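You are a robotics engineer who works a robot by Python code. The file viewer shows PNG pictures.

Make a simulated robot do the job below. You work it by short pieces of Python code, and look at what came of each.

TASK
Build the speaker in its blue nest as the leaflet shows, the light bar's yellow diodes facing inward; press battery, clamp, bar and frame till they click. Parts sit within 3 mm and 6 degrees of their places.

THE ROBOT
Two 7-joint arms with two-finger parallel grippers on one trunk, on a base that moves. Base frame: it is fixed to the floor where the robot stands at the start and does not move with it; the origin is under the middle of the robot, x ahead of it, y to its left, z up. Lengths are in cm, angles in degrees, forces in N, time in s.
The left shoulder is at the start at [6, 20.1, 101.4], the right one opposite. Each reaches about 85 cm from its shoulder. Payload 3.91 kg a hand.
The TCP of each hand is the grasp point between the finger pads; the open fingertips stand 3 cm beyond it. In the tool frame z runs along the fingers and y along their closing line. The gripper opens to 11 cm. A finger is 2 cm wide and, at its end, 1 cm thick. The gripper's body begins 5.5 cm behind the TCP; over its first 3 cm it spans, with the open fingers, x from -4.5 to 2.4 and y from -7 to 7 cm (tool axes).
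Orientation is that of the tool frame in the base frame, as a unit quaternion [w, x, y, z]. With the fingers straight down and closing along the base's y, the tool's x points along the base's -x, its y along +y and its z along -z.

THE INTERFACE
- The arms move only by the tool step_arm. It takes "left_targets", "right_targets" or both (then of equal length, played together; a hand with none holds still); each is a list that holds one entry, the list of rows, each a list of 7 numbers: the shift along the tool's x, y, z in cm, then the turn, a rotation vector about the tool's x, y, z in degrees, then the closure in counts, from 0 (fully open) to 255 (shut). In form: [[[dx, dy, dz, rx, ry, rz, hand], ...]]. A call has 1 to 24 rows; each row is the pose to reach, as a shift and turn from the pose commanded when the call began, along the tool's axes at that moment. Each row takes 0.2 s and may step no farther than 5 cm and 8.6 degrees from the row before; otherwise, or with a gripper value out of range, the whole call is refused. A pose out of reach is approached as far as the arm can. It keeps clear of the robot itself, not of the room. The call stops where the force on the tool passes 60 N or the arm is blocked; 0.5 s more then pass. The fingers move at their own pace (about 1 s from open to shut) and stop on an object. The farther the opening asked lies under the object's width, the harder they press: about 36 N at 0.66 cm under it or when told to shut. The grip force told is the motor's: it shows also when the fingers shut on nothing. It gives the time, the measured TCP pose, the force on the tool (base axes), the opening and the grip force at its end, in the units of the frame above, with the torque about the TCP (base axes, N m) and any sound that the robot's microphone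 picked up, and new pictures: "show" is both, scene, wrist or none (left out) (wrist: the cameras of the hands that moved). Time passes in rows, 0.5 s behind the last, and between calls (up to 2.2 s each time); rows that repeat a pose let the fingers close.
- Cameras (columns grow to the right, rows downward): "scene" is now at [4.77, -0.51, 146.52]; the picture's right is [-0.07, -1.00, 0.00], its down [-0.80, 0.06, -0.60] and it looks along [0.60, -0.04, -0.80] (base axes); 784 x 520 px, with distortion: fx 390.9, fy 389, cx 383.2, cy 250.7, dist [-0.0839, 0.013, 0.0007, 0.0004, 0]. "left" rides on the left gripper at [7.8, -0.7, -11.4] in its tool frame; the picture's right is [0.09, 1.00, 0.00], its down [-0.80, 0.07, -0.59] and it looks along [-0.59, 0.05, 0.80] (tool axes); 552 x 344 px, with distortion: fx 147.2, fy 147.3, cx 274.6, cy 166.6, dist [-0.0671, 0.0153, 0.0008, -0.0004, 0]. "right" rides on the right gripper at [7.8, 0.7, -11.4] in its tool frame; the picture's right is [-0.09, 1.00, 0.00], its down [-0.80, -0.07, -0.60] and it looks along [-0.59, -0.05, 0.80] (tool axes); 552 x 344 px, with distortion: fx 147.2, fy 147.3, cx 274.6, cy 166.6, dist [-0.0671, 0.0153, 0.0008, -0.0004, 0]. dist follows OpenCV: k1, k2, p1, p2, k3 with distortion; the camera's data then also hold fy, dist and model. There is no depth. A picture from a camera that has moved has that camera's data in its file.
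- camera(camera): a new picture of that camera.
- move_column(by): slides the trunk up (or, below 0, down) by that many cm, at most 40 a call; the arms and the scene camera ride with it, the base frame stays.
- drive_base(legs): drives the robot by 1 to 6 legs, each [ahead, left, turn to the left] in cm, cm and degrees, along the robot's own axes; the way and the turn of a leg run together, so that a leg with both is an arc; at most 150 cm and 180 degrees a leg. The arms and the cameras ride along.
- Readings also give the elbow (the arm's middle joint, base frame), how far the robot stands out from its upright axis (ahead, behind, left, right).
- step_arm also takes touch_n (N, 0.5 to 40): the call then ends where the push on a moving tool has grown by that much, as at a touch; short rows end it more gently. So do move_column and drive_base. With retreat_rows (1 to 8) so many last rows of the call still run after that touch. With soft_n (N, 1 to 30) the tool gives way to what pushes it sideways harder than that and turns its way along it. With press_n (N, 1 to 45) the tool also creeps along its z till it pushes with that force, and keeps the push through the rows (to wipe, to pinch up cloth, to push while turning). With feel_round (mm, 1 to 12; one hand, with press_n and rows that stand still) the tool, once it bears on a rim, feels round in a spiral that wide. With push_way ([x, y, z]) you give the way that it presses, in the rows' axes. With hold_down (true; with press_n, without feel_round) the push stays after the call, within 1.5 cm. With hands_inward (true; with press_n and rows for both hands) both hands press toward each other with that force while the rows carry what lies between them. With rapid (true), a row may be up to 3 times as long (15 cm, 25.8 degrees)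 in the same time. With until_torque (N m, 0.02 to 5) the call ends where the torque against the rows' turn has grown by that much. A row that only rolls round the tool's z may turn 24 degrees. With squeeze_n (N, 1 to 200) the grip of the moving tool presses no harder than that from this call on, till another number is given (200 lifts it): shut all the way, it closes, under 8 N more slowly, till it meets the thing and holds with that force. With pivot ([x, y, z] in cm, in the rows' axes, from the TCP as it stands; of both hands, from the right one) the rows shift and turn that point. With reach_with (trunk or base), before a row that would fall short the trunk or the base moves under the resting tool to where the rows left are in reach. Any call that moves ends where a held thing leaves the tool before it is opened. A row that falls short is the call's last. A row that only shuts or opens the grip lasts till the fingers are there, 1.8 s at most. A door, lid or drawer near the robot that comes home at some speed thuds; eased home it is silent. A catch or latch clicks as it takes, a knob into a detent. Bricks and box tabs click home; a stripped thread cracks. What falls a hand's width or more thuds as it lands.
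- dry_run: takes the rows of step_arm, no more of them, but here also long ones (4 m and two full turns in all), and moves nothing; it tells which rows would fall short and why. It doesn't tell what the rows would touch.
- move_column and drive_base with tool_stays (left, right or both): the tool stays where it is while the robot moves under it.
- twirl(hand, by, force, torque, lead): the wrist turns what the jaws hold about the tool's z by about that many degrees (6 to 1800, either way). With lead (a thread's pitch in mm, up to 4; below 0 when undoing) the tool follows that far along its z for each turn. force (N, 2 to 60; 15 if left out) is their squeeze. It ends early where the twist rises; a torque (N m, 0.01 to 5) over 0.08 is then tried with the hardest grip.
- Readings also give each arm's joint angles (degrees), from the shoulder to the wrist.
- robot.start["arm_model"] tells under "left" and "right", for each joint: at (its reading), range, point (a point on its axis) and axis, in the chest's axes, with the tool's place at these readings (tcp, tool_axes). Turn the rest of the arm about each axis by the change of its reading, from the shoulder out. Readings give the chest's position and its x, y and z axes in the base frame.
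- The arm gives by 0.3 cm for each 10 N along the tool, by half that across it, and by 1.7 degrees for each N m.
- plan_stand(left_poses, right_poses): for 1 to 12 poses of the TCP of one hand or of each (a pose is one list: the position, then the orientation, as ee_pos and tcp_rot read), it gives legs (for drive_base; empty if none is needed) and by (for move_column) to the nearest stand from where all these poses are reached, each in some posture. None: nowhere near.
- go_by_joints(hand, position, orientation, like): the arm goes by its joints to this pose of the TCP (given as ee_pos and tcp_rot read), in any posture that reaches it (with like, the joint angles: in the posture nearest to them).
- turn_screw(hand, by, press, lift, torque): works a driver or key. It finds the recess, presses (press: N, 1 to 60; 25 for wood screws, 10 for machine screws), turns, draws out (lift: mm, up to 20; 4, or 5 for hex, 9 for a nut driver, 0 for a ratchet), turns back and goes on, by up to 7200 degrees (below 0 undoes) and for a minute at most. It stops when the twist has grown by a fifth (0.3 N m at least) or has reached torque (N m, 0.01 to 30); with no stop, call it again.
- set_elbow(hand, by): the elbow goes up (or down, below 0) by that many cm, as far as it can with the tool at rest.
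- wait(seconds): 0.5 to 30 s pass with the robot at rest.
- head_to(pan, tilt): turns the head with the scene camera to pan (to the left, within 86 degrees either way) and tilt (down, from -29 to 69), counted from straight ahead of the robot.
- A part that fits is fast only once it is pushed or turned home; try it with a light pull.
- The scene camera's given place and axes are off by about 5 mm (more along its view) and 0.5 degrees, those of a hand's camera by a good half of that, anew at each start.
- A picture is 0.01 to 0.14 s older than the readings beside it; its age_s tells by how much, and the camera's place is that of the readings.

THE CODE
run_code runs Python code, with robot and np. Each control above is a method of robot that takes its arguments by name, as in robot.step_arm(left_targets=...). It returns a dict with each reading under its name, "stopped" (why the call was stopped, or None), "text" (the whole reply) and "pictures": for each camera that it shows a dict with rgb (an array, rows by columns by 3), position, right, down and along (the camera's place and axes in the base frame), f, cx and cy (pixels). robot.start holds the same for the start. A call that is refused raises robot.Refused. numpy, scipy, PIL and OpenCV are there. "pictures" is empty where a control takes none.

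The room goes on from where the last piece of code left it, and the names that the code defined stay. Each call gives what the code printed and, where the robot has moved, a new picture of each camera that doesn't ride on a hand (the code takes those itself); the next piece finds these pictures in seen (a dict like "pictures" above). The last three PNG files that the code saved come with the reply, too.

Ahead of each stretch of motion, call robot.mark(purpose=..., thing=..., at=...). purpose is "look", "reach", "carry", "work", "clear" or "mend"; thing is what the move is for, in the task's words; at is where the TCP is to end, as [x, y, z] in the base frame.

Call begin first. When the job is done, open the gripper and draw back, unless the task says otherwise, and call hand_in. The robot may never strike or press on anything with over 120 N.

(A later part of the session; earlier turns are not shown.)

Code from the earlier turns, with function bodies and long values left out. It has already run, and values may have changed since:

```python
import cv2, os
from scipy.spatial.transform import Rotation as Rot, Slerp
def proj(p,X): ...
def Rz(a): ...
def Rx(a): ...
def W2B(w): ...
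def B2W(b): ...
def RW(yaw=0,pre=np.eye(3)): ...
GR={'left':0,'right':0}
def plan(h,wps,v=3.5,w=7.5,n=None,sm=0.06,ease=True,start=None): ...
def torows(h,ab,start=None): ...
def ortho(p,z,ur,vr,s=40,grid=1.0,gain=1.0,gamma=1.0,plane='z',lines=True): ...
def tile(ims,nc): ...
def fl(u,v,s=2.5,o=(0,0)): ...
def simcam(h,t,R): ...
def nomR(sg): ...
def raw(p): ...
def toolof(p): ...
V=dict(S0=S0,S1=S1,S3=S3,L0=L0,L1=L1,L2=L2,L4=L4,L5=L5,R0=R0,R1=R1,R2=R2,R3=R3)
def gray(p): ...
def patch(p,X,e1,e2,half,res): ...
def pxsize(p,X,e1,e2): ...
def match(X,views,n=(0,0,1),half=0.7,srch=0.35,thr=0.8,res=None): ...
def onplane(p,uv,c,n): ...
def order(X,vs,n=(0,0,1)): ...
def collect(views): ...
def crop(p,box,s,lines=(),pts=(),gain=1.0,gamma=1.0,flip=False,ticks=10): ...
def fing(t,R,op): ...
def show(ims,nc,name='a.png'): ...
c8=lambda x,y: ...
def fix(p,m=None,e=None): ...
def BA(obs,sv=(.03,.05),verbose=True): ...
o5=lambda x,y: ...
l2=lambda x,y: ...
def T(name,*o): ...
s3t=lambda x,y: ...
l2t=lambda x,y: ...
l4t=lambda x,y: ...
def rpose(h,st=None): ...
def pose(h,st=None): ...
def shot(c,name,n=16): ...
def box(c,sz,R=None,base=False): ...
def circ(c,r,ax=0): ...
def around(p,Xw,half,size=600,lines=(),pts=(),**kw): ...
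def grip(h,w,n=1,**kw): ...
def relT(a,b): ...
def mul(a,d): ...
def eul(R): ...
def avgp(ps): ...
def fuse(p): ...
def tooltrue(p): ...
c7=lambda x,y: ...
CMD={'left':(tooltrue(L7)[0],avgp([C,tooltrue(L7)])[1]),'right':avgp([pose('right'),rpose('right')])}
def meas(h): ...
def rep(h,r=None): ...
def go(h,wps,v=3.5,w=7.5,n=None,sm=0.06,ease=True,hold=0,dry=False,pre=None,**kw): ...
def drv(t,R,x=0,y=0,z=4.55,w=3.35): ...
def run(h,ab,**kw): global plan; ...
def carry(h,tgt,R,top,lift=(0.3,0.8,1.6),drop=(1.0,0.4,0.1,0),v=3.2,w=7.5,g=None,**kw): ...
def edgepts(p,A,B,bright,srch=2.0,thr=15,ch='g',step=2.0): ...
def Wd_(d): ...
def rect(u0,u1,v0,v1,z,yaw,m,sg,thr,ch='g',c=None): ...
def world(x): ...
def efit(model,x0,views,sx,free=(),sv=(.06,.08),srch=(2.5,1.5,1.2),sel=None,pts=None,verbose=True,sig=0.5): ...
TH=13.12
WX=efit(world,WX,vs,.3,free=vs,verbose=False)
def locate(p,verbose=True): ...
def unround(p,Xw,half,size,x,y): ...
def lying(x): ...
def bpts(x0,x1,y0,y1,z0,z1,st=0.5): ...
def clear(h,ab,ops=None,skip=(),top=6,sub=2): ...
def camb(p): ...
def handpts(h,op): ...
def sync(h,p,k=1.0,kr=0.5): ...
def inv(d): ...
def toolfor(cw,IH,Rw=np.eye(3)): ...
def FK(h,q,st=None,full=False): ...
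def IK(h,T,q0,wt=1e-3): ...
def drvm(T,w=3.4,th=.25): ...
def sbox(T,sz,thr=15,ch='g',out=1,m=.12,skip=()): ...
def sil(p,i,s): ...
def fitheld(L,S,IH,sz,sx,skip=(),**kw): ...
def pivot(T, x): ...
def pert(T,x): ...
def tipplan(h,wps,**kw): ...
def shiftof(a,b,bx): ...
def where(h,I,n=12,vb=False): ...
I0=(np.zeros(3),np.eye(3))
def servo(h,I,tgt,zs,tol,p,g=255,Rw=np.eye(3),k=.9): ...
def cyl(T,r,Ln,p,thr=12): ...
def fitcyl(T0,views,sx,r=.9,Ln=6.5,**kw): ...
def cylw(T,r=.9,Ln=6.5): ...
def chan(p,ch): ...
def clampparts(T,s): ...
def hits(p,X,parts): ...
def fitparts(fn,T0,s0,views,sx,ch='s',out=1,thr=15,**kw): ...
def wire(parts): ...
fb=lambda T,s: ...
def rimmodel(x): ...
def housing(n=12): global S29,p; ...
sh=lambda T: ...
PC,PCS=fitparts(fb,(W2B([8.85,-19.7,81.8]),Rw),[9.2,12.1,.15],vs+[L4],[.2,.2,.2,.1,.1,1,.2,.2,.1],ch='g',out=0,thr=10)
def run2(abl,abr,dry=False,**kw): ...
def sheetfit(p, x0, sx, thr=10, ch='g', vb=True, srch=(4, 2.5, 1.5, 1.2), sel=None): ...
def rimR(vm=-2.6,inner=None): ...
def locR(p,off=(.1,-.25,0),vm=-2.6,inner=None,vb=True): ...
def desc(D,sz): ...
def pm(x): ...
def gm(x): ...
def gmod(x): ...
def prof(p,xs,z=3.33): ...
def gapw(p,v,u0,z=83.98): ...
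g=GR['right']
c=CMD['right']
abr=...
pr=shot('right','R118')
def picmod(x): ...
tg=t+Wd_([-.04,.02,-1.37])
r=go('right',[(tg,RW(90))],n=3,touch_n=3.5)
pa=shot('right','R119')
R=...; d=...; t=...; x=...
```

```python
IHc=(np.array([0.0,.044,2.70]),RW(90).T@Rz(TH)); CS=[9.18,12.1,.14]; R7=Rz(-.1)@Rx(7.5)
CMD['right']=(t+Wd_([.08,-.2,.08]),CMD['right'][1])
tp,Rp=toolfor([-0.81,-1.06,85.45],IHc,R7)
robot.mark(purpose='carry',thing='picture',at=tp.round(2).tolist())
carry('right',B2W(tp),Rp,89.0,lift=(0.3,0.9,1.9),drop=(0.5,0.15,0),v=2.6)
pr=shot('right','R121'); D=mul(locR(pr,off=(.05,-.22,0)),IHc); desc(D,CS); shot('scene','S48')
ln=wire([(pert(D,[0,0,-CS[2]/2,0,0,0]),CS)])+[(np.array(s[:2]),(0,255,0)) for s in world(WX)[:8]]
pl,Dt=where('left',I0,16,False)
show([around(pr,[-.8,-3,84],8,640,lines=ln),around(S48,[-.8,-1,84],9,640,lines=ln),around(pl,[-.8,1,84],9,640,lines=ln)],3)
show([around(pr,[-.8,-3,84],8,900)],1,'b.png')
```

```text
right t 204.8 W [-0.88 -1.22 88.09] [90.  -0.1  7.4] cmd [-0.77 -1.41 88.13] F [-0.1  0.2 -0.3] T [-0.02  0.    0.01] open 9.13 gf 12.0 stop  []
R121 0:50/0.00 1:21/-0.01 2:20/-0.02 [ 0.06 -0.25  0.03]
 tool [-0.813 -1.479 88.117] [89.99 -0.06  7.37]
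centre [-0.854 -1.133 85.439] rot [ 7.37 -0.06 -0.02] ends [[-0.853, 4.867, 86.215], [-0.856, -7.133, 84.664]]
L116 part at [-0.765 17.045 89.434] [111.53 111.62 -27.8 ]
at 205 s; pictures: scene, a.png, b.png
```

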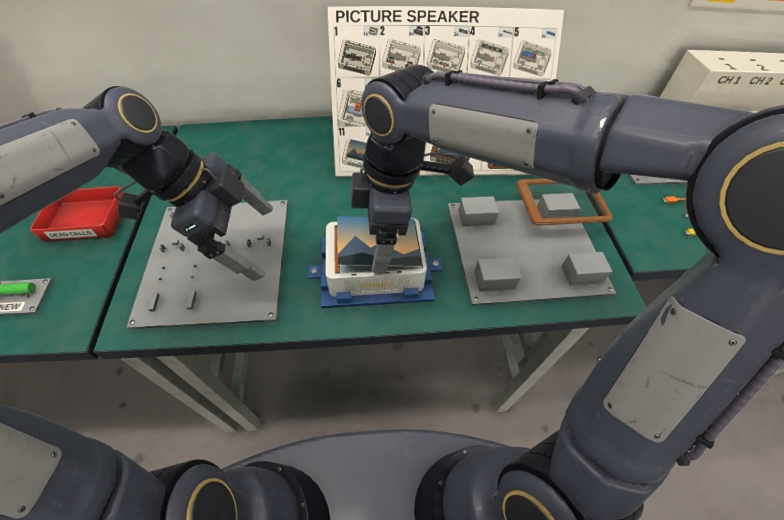

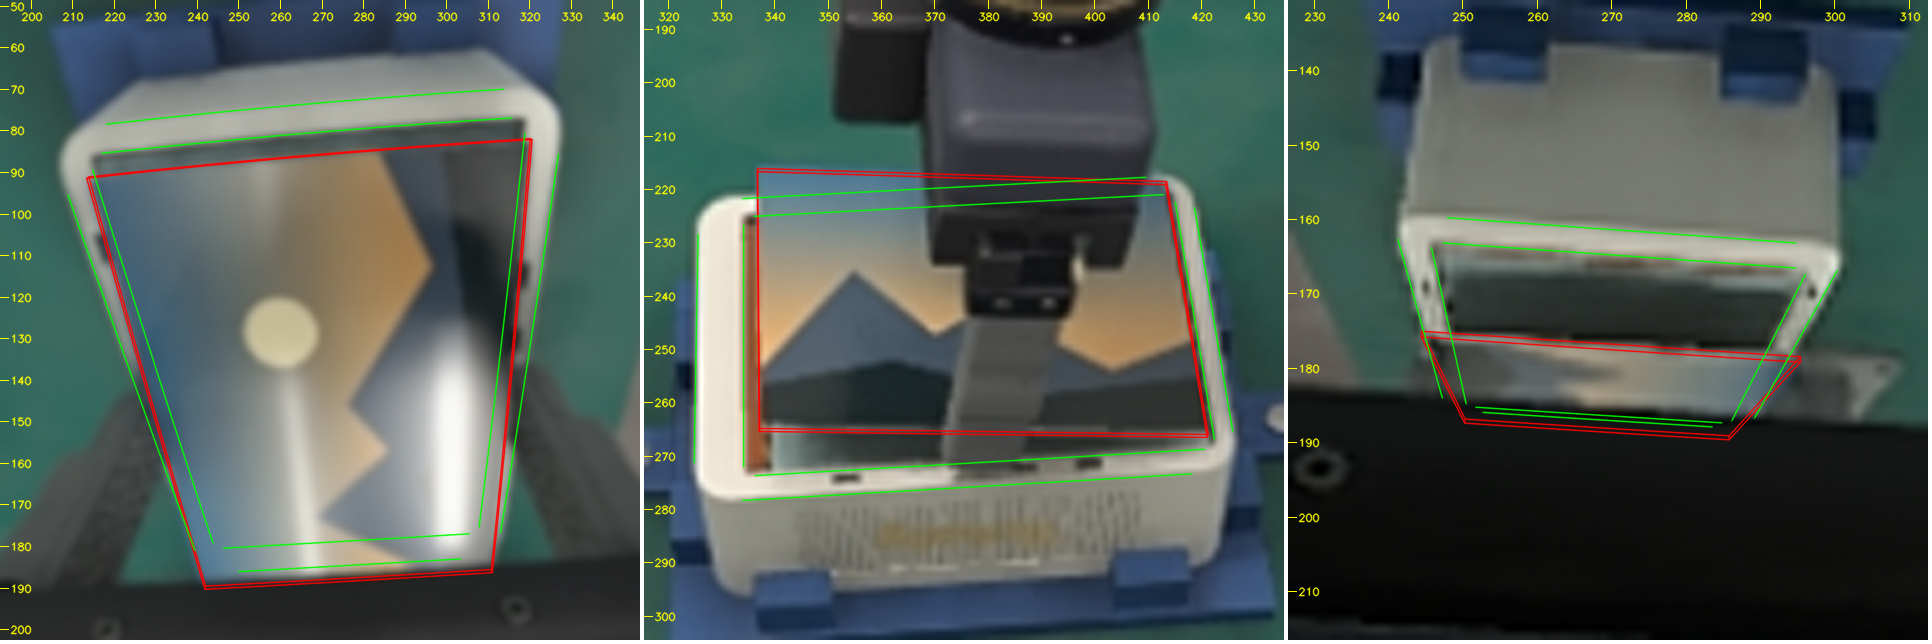

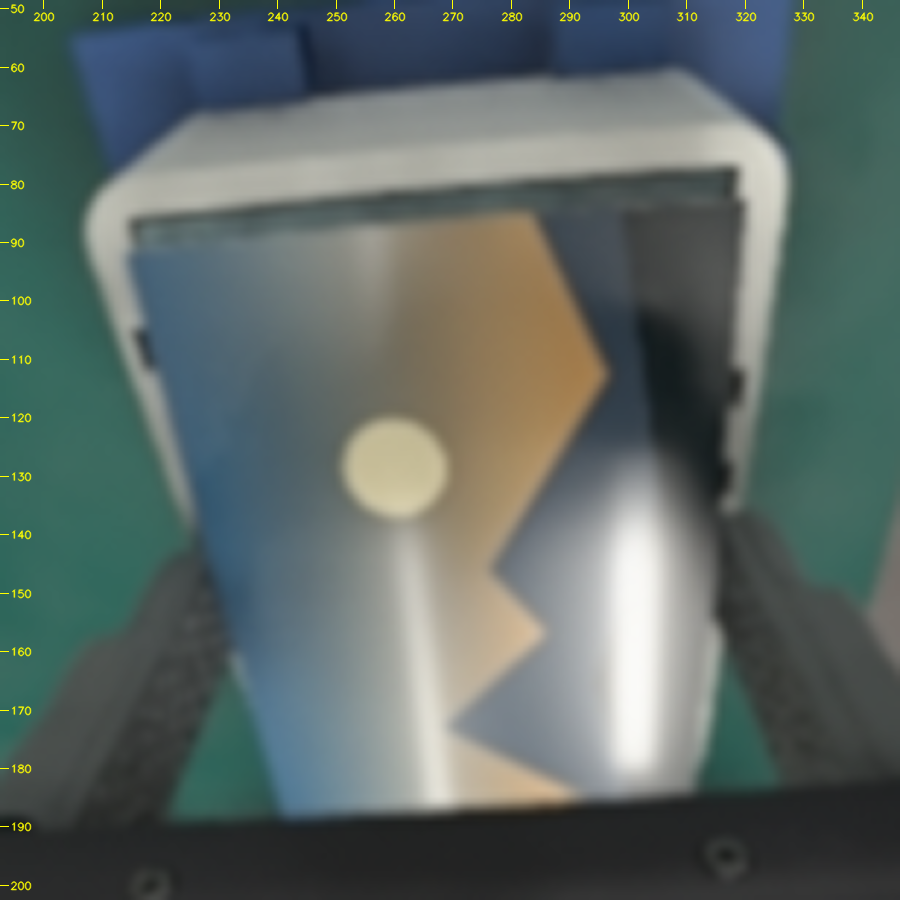

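```python
sync('right',pr,1,.5)
ab=[toolfor([-0.805,v_,z_],IHc,R7)+(255,) for v_,z_ in [(-1.13,85.15),(-1.15,84.88),(-1.25,84.72),(-1.38,84.66)]]
robot.mark(purpose='carry',thing='picture',at=ab[-1][0].round(2).tolist())
r=run('right',ab,touch_n=3)
pr=shot('right','R122'); D=mul(locR(pr,off=(.05,-.22,0)),IHc); desc(D,CS)
pl,Dt=where('left',I0,16,False); shot('scene','S48')
show([around(pr,[-.8,-3,84],8,900),around(S48,[-.8,-1,84],9,900)],2); print(shiftof(V['R121'],pr,(245,95,300,150)))
```

```text
right t 206.2 W [-0.92 -1.27 87.32] [90.1 -0.   7.3] cmd [-0.76 -1.54 87.49] F [ 0.4 -0.3  2.8] T [-0.04  0.07  0.02] open 9.13 gf 12.1 stop stopped in row 4 (right hand): the force on the tool changed by as much as was asked; the  []
R122 0:52/-0.00 1:21/-0.03 2:21/-0.00 [ 0.04 -0.24  0.04]
 tool [-0.854 -1.513 87.361] [89.9  -0.02  7.31]
centre [-0.897 -1.17  84.683] rot [ 7.31 -0.02 -0.1 ] ends [[-0.886, 4.831, 85.453], [-0.908, -7.17, 83.913]]
L117 part at [-0.765 17.051 89.434] [111.59 111.58 -27.86]
(array([0., 0.]), 0.9996240139007568)
at 206 s; pictures: scene, a.png
```

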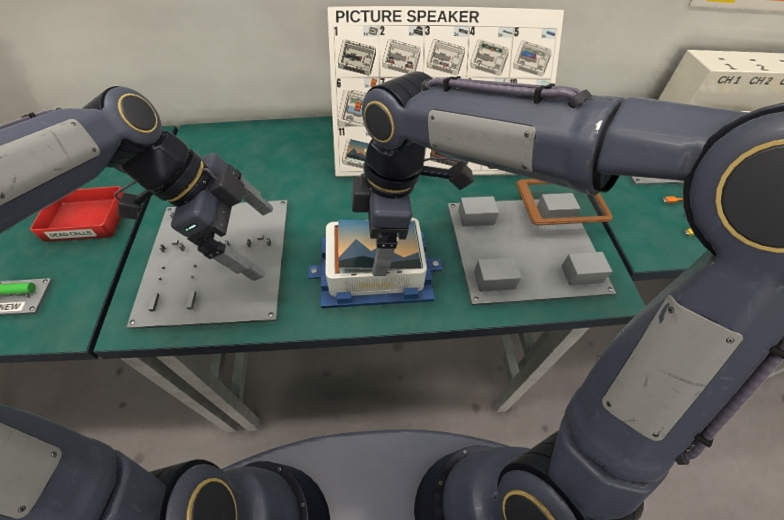

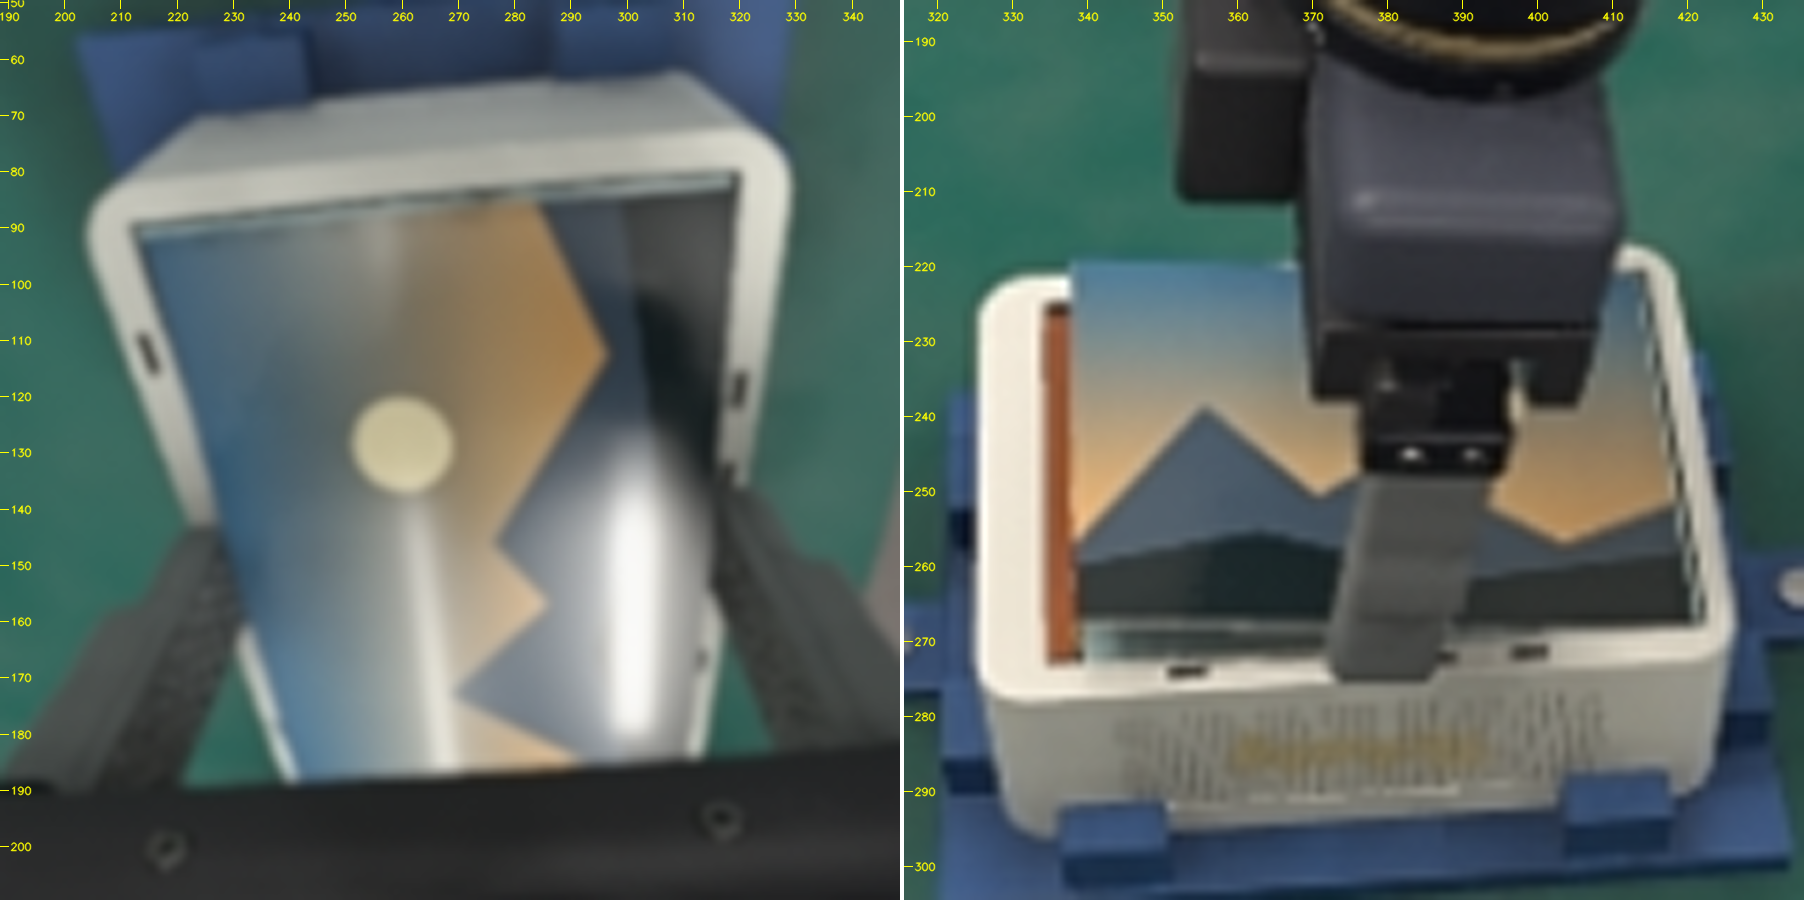

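```python
sync('right',pr,1,.5)
r=run('right',[toolfor([-0.82,-1.37,84.77],IHc,R7)+(255,)])
pr=shot('right','R123'); D=mul(locR(pr,off=(.05,-.22,0)),IHc); desc(D,CS); shot('scene','S48')
show([around(pr,[-.8,-3,84],8,900),around(S48,[-.8,-1,84],9,900)],2); print(shiftof(V['R121'],pr,(245,95,300,150)))
```

```text
right t 206.9 W [-0.78 -1.44 87.28] [90.   0.   7.4] cmd [-0.78 -1.72 87.45] F [ 0.2 -0.1  0. ] T [-0.01  0.02 -0.01] open 9.13 gf 12.4 stop  []
R123 0:52/0.03 1:21/-0.02 2:21/-0.01 [ 0.03 -0.27  0.09]
 tool [-0.731 -1.714 87.37 ] [89.94  0.01  7.41]
centre [-0.776 -1.366 84.693] rot [ 7.41  0.01 -0.06] ends [[-0.769, 4.634, 85.473], [-0.782, -7.365, 83.912]]
(array([0., 0.]), 0.999330461025238)
at 207 s; pictures: scene, a.png
```

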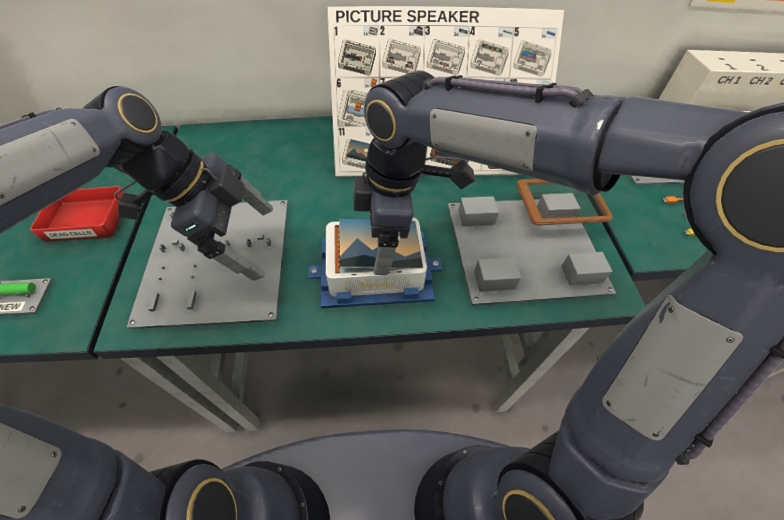

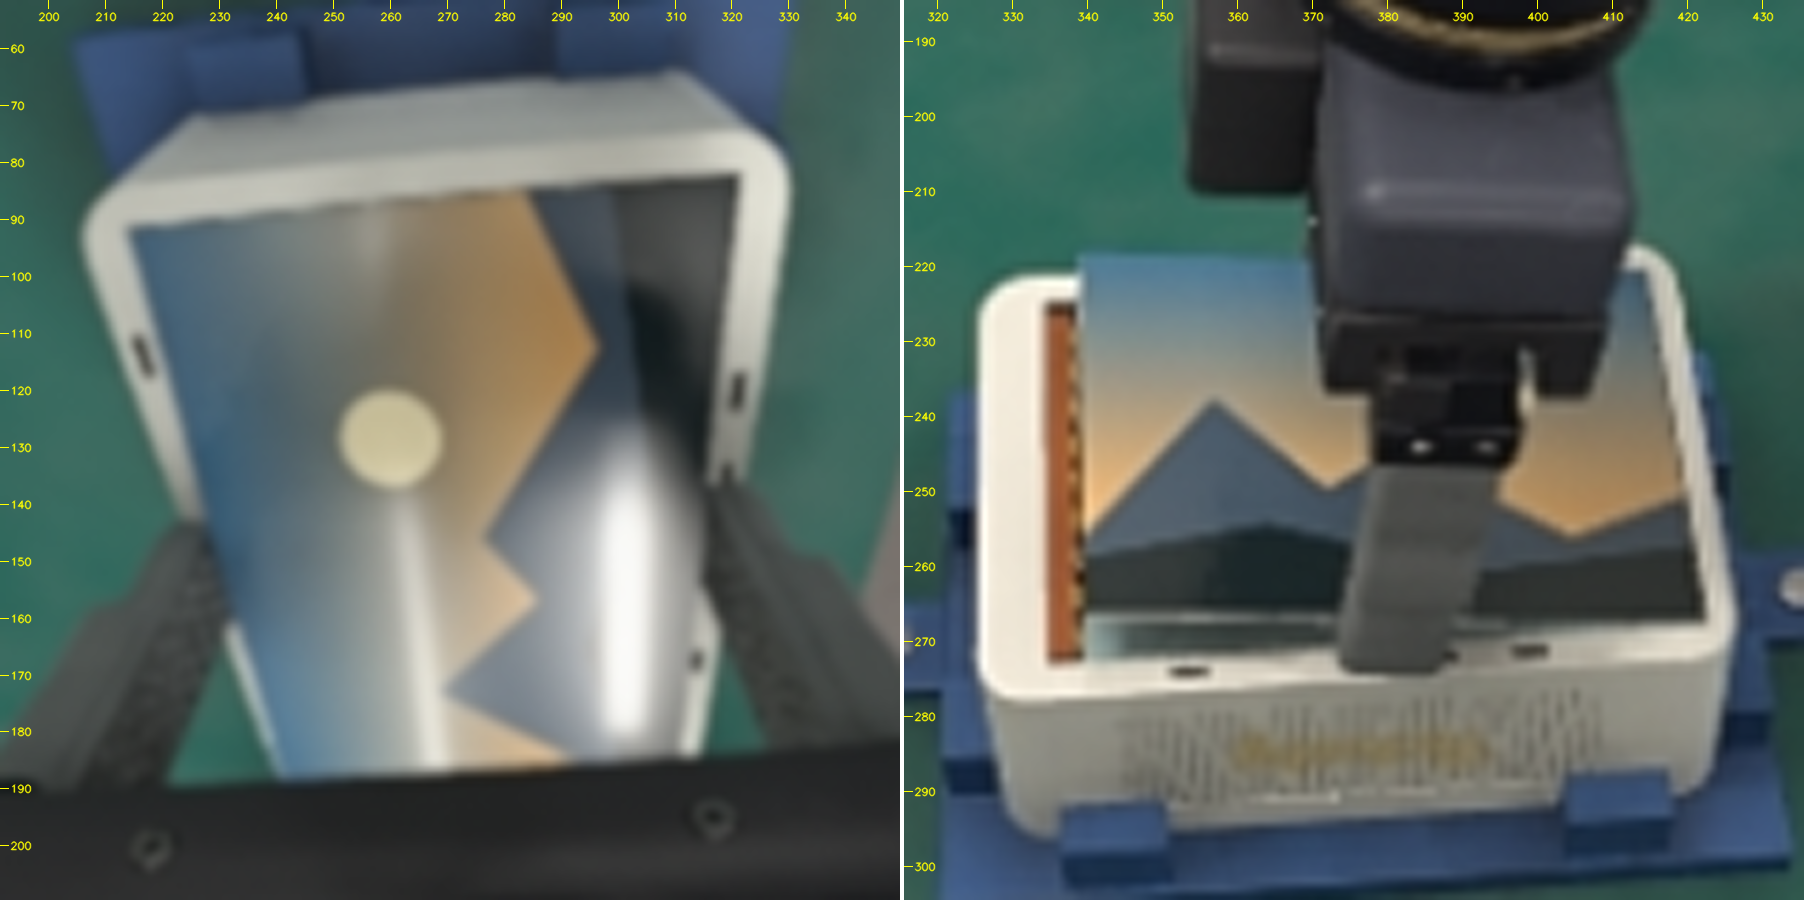

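```python
robot.mark(purpose='clear',thing='picture',at=CMD['right'][0].round(2).tolist())
grip('right',9.95)
pr=shot('right','R124'); locR(pr,off=(.05,-.22,0),inner=-2.6)
pl,Dt=where('left',I0,16,False); shot('scene','S49')
show([around(pr,[-.8,-3,84],8,900),around(S49,[-.8,-1,84],9,900)],2)
show([around(pl,[-.8,1,84],9,900),around(S49,[8.7,-34.85,82],10,900)],2,'b.png')
```

```text
right t 207.4 W [-0.74 -1.34 87.45] [90.   0.   7.4] cmd [-0.78 -1.72 87.45] F [-0.5 -0.5  0.1] T [-0.01  0.   -0.02] open 9.94 gf 0.1 stop  []
R124 0:51/-0.00 1:21/0.04 2:21/0.23 3:25/0.03 4:24/0.20 [-0.   -0.3   0.03]
 tool [-0.723 -1.648 87.479] [89.86  0.07  7.38]
L118 part at [-0.769 17.059 89.438] [111.59 111.56 -27.83]
at 207 s; pictures: scene, a.png, b.png
```

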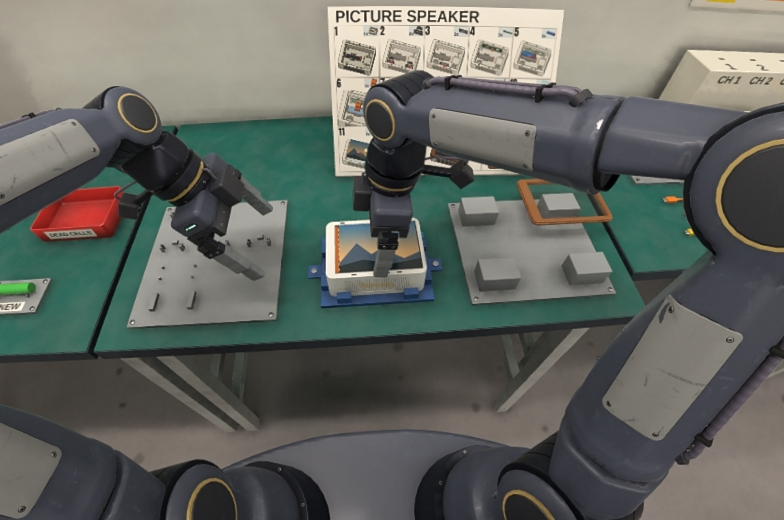

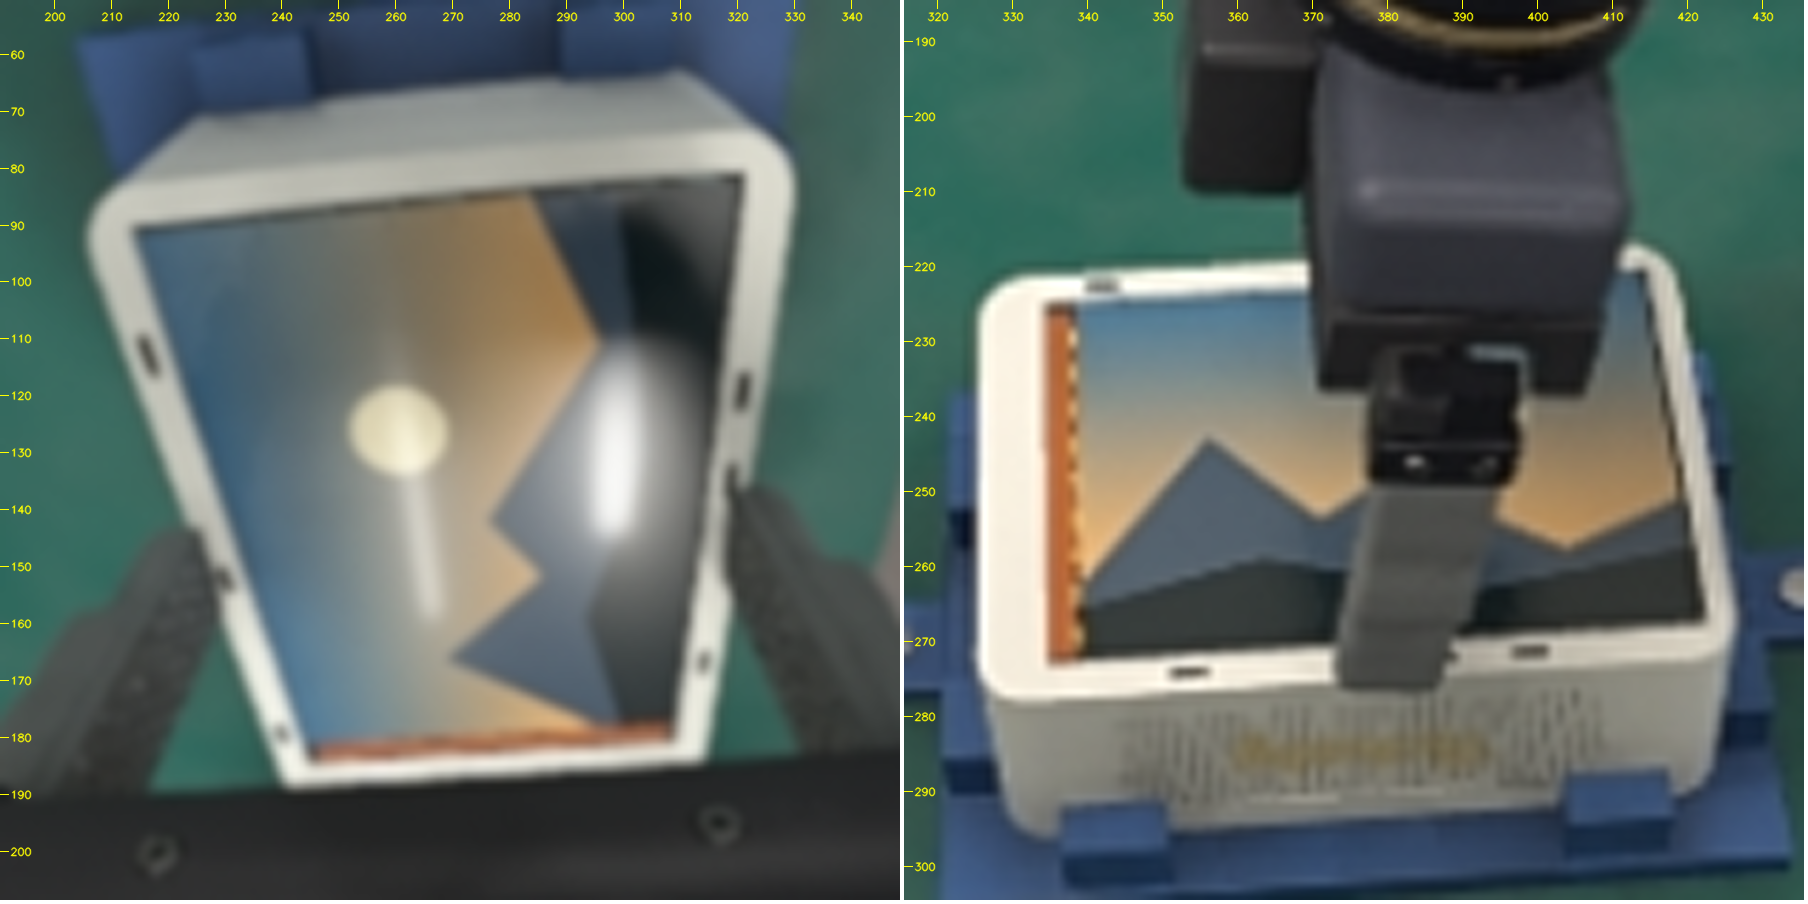

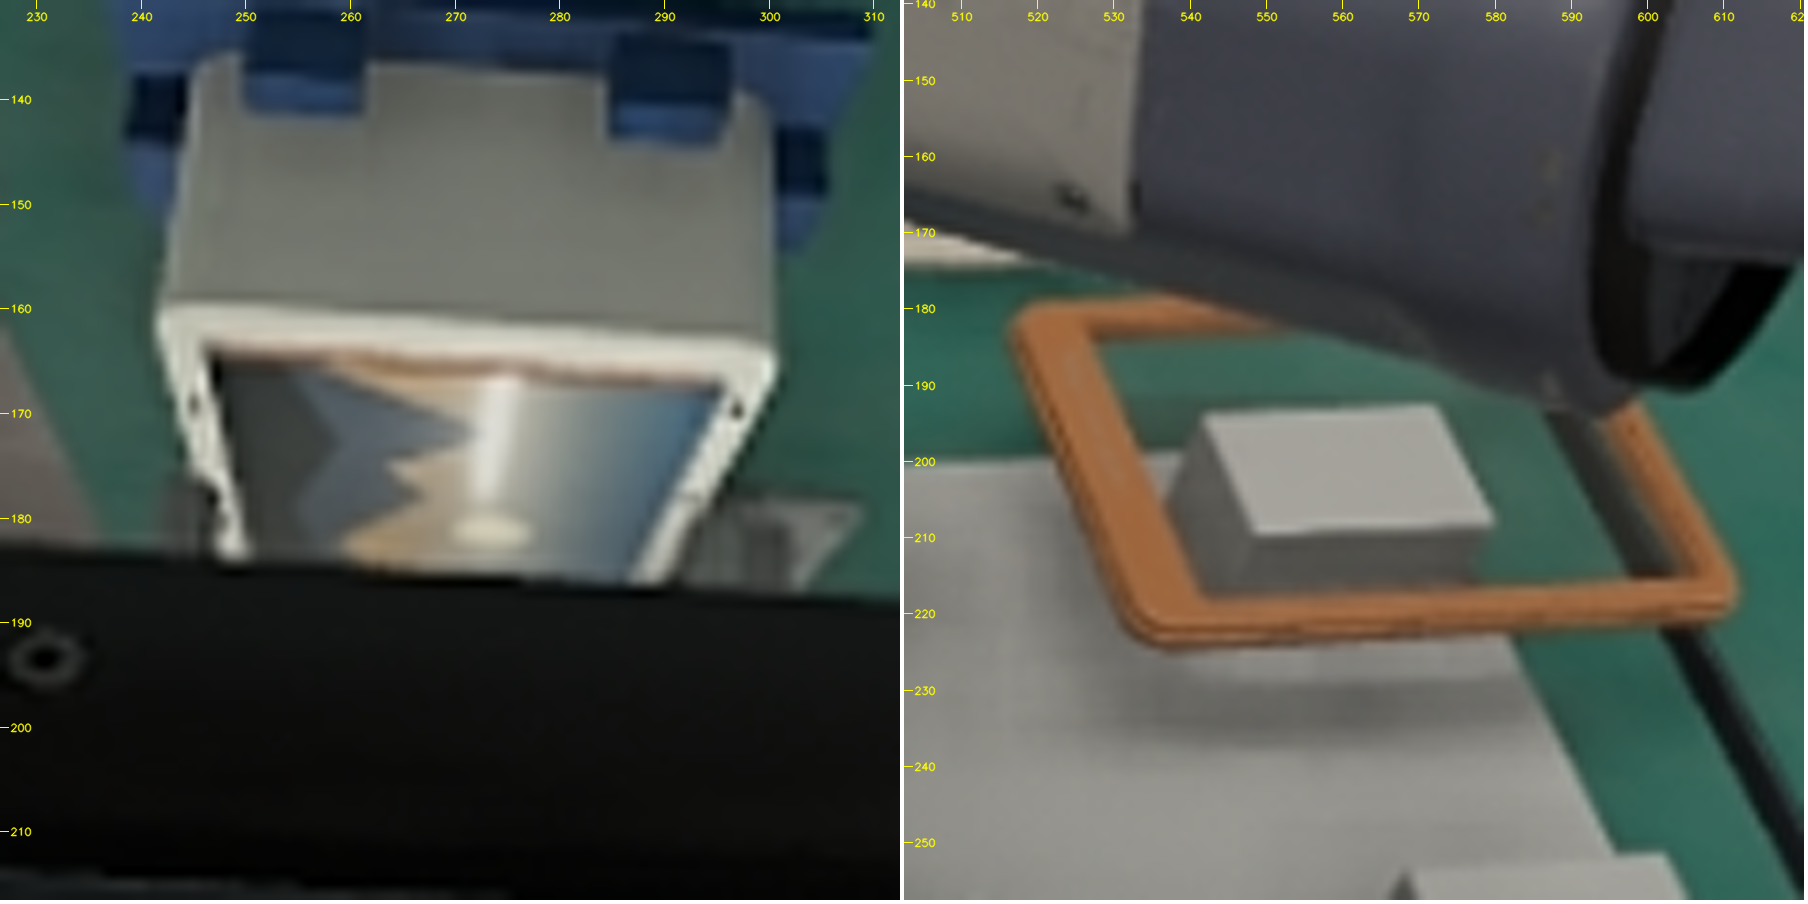

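```python
def prof2(p,v,us,z=83.98,dv=.8):
    I=0
    for d in np.linspace(-dv,dv,17):
        uv=proj(p,W2B(np.c_[us,np.full(len(us),v+d),np.full(len(us),z)])).astype(np.float32)
        I=I+cv2.remap(p['rgb'].astype(np.float32),uv[None,:,0],uv[None,:,1],cv2.INTER_LINEAR)[0]/17
    return I
for S_ in (S49,S47): efit(lambda x: world(WX)[4:5]+world(WX)[6:],[],[S_],1,free=[S_],sv=(.05,.05),verbose=False)
us=np.arange(3.2,4.3,.1)
P=[prof2(S47,2,us,dv=1.5),prof2(S49,2,us,dv=1.5),prof2(V['R117'],2.5,us),prof2(pr,2.5,us),prof2(pr,-4,us),prof2(V['R117'],1.5,-1.62-us),prof2(pr,1.5,-1.62-us)]
for i,u_ in enumerate(us): print('%.1f'%u_,*[a[i].round().astype(int) for a in P])
show([ortho(pr,83.98,(-7,5.5),(-8.5,7.5),55,grid=0),ortho(S49,83.98,(-7,5.5),(-8.5,7.5),55,grid=0)],2)
for n,a,b in [('peak1',(268.7,166.3),(356.2,242.6)),('val1',(285.3,151.8),(371.2,253.8)),('val2',(296.3,111),(403.9,258))]: T(n,(pr,a),(S49,b))
```

```text
3.2 [211 234 227] [ 85 124 146] [186 216 214] [ 88 125 149] [ 62  94 115] [192 221 219] [77 82 81]
3.3 [211 233 227] [ 83 122 144] [185 214 213] [ 86 124 149] [ 60  93 115] [191 219 218] [76 81 80]
3.4 [207 227 220] [ 82 118 141] [185 213 211] [ 85 122 147] [ 58  91 114] [189 216 215] [75 79 78]
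3.5 [191 208 200] [ 83 116 136] [181 207 205] [ 85 120 144] [ 57  89 112] [181 207 205] [73 77 76]
3.6 [168 182 173] [ 91 119 135] [174 196 192] [ 95 125 145] [ 61  89 109] [166 187 184] [76 79 77]
3.7 [158 167 157] [114 135 146] [169 186 181] [121 143 157] [ 82 103 116] [152 168 163] [94 96 92]
3.8 [166 170 160] [151 165 170] [180 191 184] [160 174 181] [126 138 142] [161 171 164] [133 134 128]
3.9 [192 193 181] [189 198 196] [203 208 200] [197 206 205] [169 174 170] [191 196 187] [179 179 170]
4.0 [227 225 212] [224 227 220] [223 226 216] [223 227 222] [191 192 184] [214 215 205] [210 210 200]
4.1 [249 246 233] [244 244 233] [234 235 224] [235 237 228] [196 196 186] [223 223 211] [223 222 211]
4.2 [254 252 238] [249 248 235] [236 237 227] [238 239 229] [196 196 185] [223 223 211] [224 223 212]
peak1 [-0.02  2.13 83.97] [[-0.0, 0.1], [0.0, 0.1]]
val1 [-2.23 -0.01 83.9 ] [[0.1, -0.2], [-0.1, -0.1]]
val2 [-3.4  -4.84 83.9 ] [[-0.0, 0.0], [0.0, 0.0]]
at 207 s; pictures: a.png
```

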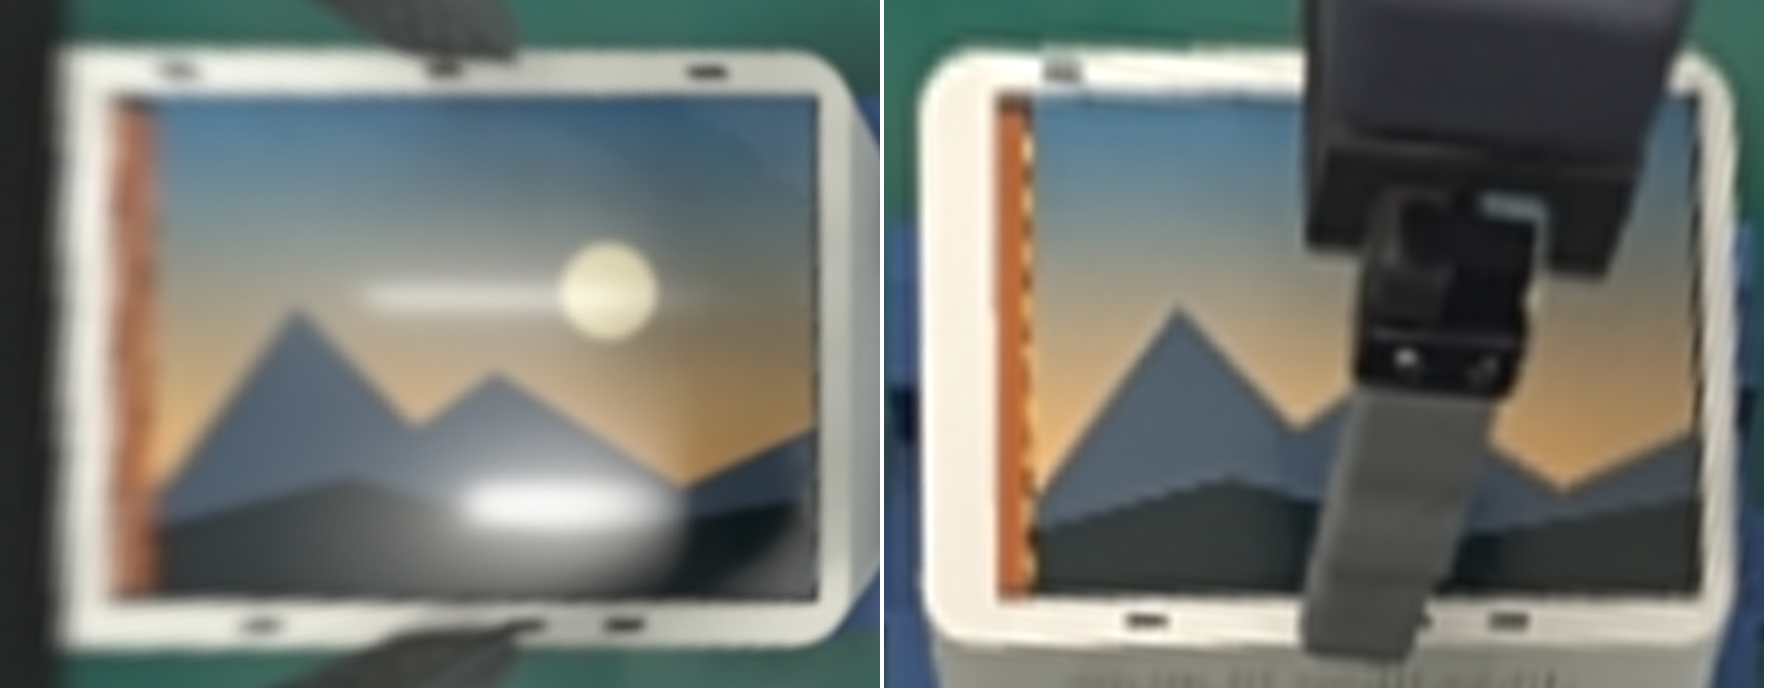

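```python
show([crop(V['R109'],(60,60,230,200),5.5,gamma=.8),crop(V['R92'],(0,0,190,110),5,gamma=.8)],2)
show([crop(V['R119'],(150,0,400,80),7,gamma=.8)],1,'b.png')
sync('right',pr,1,.5); g=GR['right']; c=CMD['right']; tg=W2B([8.66,-34.8,86.15])
abr=[(c[0]+[0,0,.7],c[1],g)]; abr+=plan('right',[(W2B([.3,-5,89.0]),RW(90,Rx(6)),g),(W2B([8.0,-32.3,88.2]),RW(90),0),(tg+[0,0,.35],RW(90),0)],n=13,start=abr[0][:2])+[(tg,RW(90),0)]
clear('right',abr); run('right',abr,dry=True);
```

```text
clear 15 [(0.55, 14, 'f+', 'sheets'), (0.55, 14, 'f-', 'sheets'), (0.64, 0, 'f+', 'rimF'), (0.64, 0, 'f-', 'rimB'), (1.72, 3, 'f+', 'rimR'), (1.74, 0, 'f+', 'ledF')]
every row is in reach
at 207 s; pictures: scene, a.png, b.png
```

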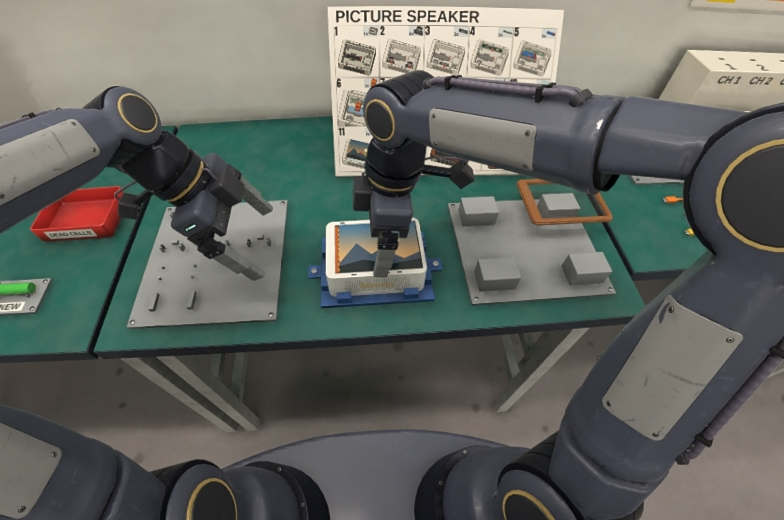

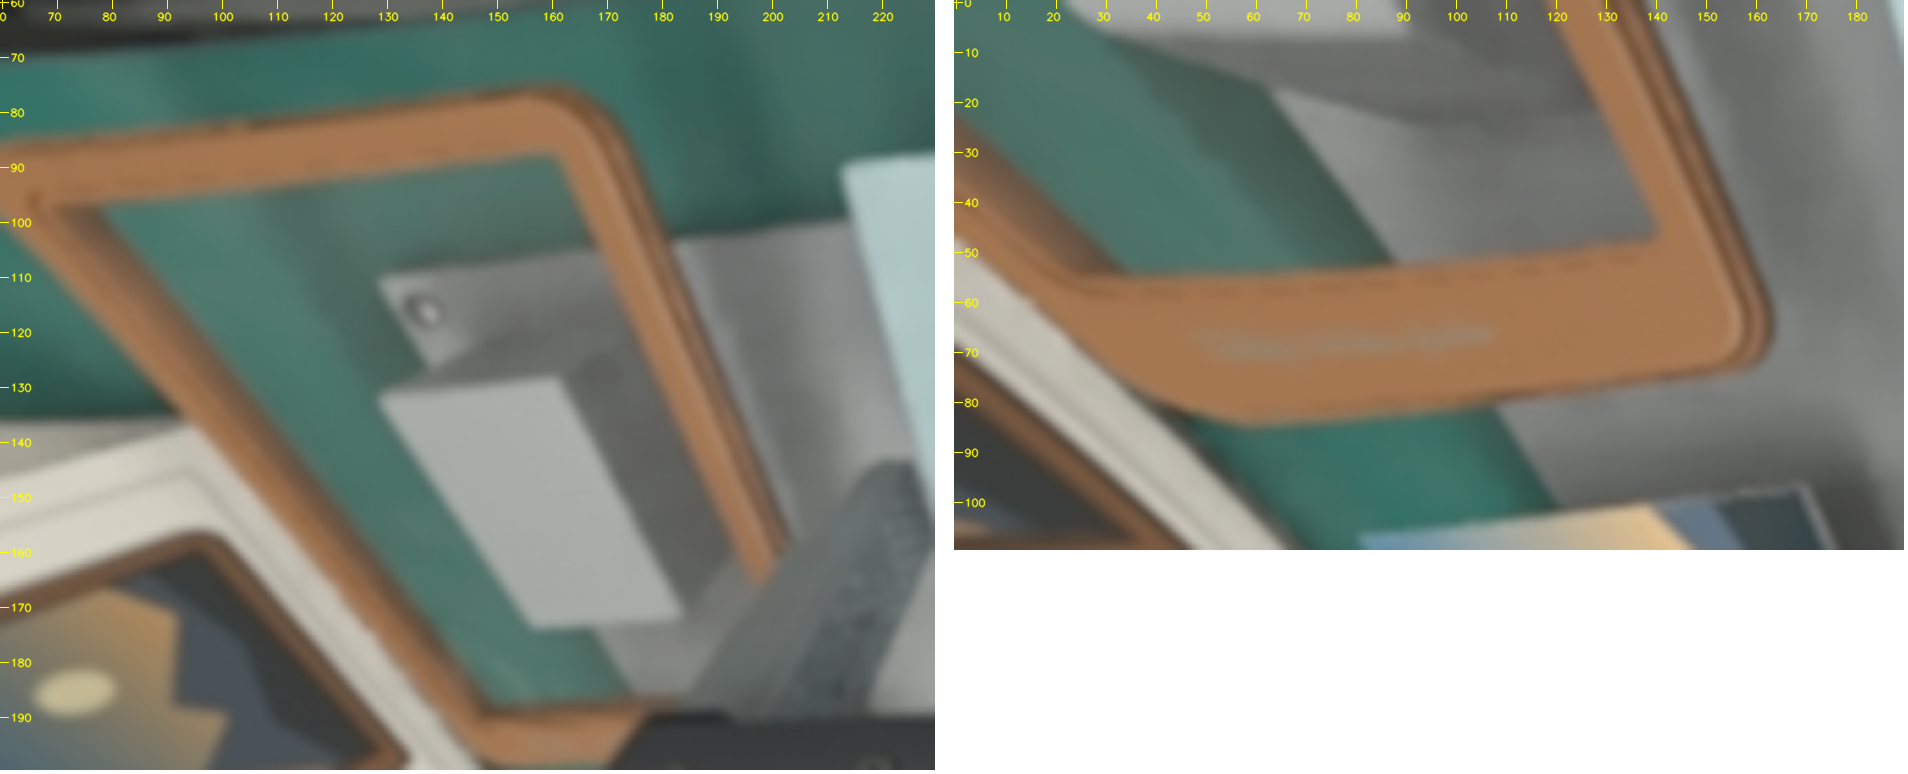

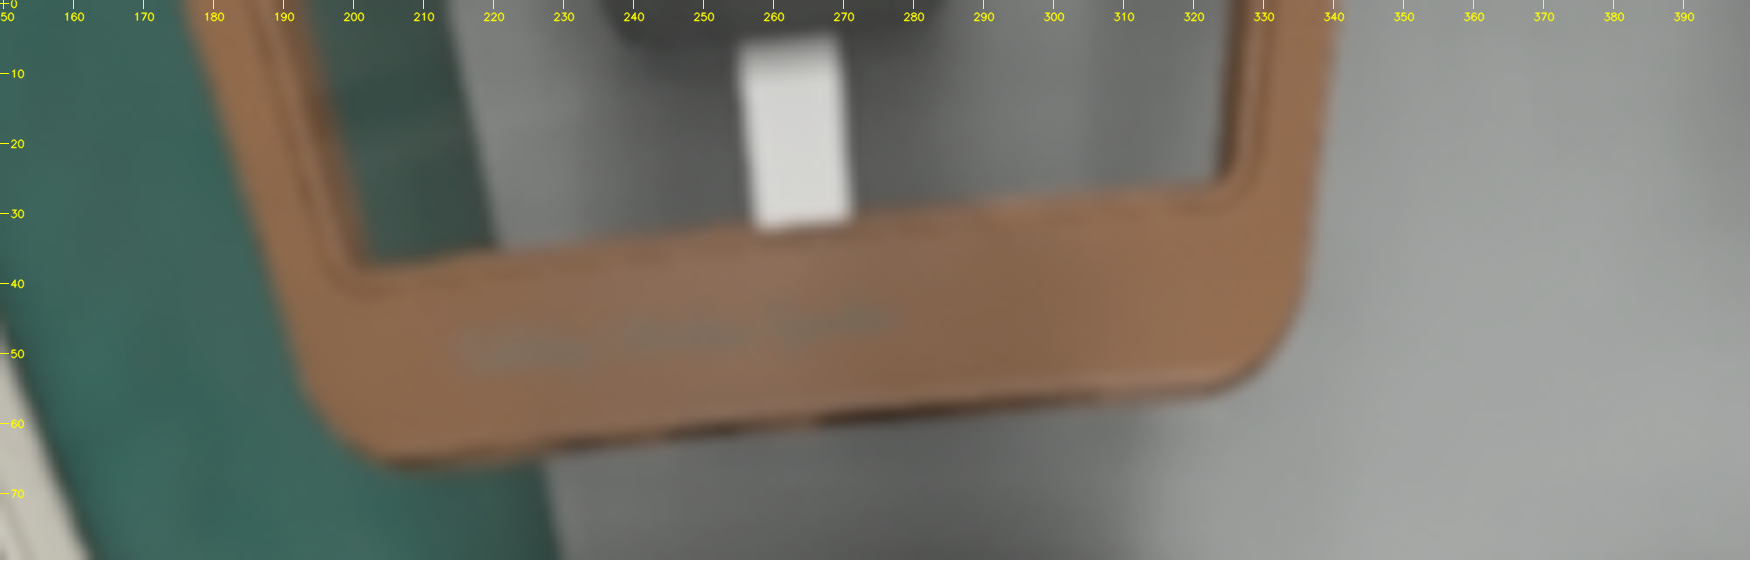

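```python
robot.mark(purpose='reach',thing='frame',at=W2B([8.66,-34.8,85.0]).round(2).tolist())
run('right',abr)
pr=shot('right','R125'); fuse(pr); t,R=tooltrue(pr); print(B2W(t),eul(R)); shot('scene','S50')
def frmod(x,m=1.3): return rect(x[0]-x[4]/2,x[0]+x[4]/2,x[1]-x[5]/2,x[1]+x[5]/2,x[2],x[3],m,1,12,'o')
x=efit(frmod,[8.6,-34.6,82.25,0,10.8,14.8],[pr],[1,1,1,2,.001,.001],srch=(4,2.5,1.5,1.2)); print(x[:3]-B2W(t))
show([around(pr,[8.6,-35.5,82.3],8.5,900,lines=box(x[:3],[x[4],x[5],.001],Rz(x[3]))),around(S50,[-.8,-1,84],9,900)],2)
```

```text
right t 211.3 W [  8.68 -34.39  86.16] [90.3  0.2  0.3] cmd [  8.66 -34.8   86.15] F [-0.1  0.   0.4] T [ 0.01 -0.02  0.  ] open 10.73 gf 0.1 stop  []
[  8.681 -34.386  86.161] [90.298  0.21   0.26 ]
x [  8.58  -34.634  82.013   0.017  10.8    14.8  ] 
sd [0.006 0.006 0.017 0.083 0.001 0.001]
R125 0:51/-0.02 1:50/-0.00 2:47/-0.02 
[-0.102 -0.249 -4.148]
at 211 s; pictures: scene, a.png
```

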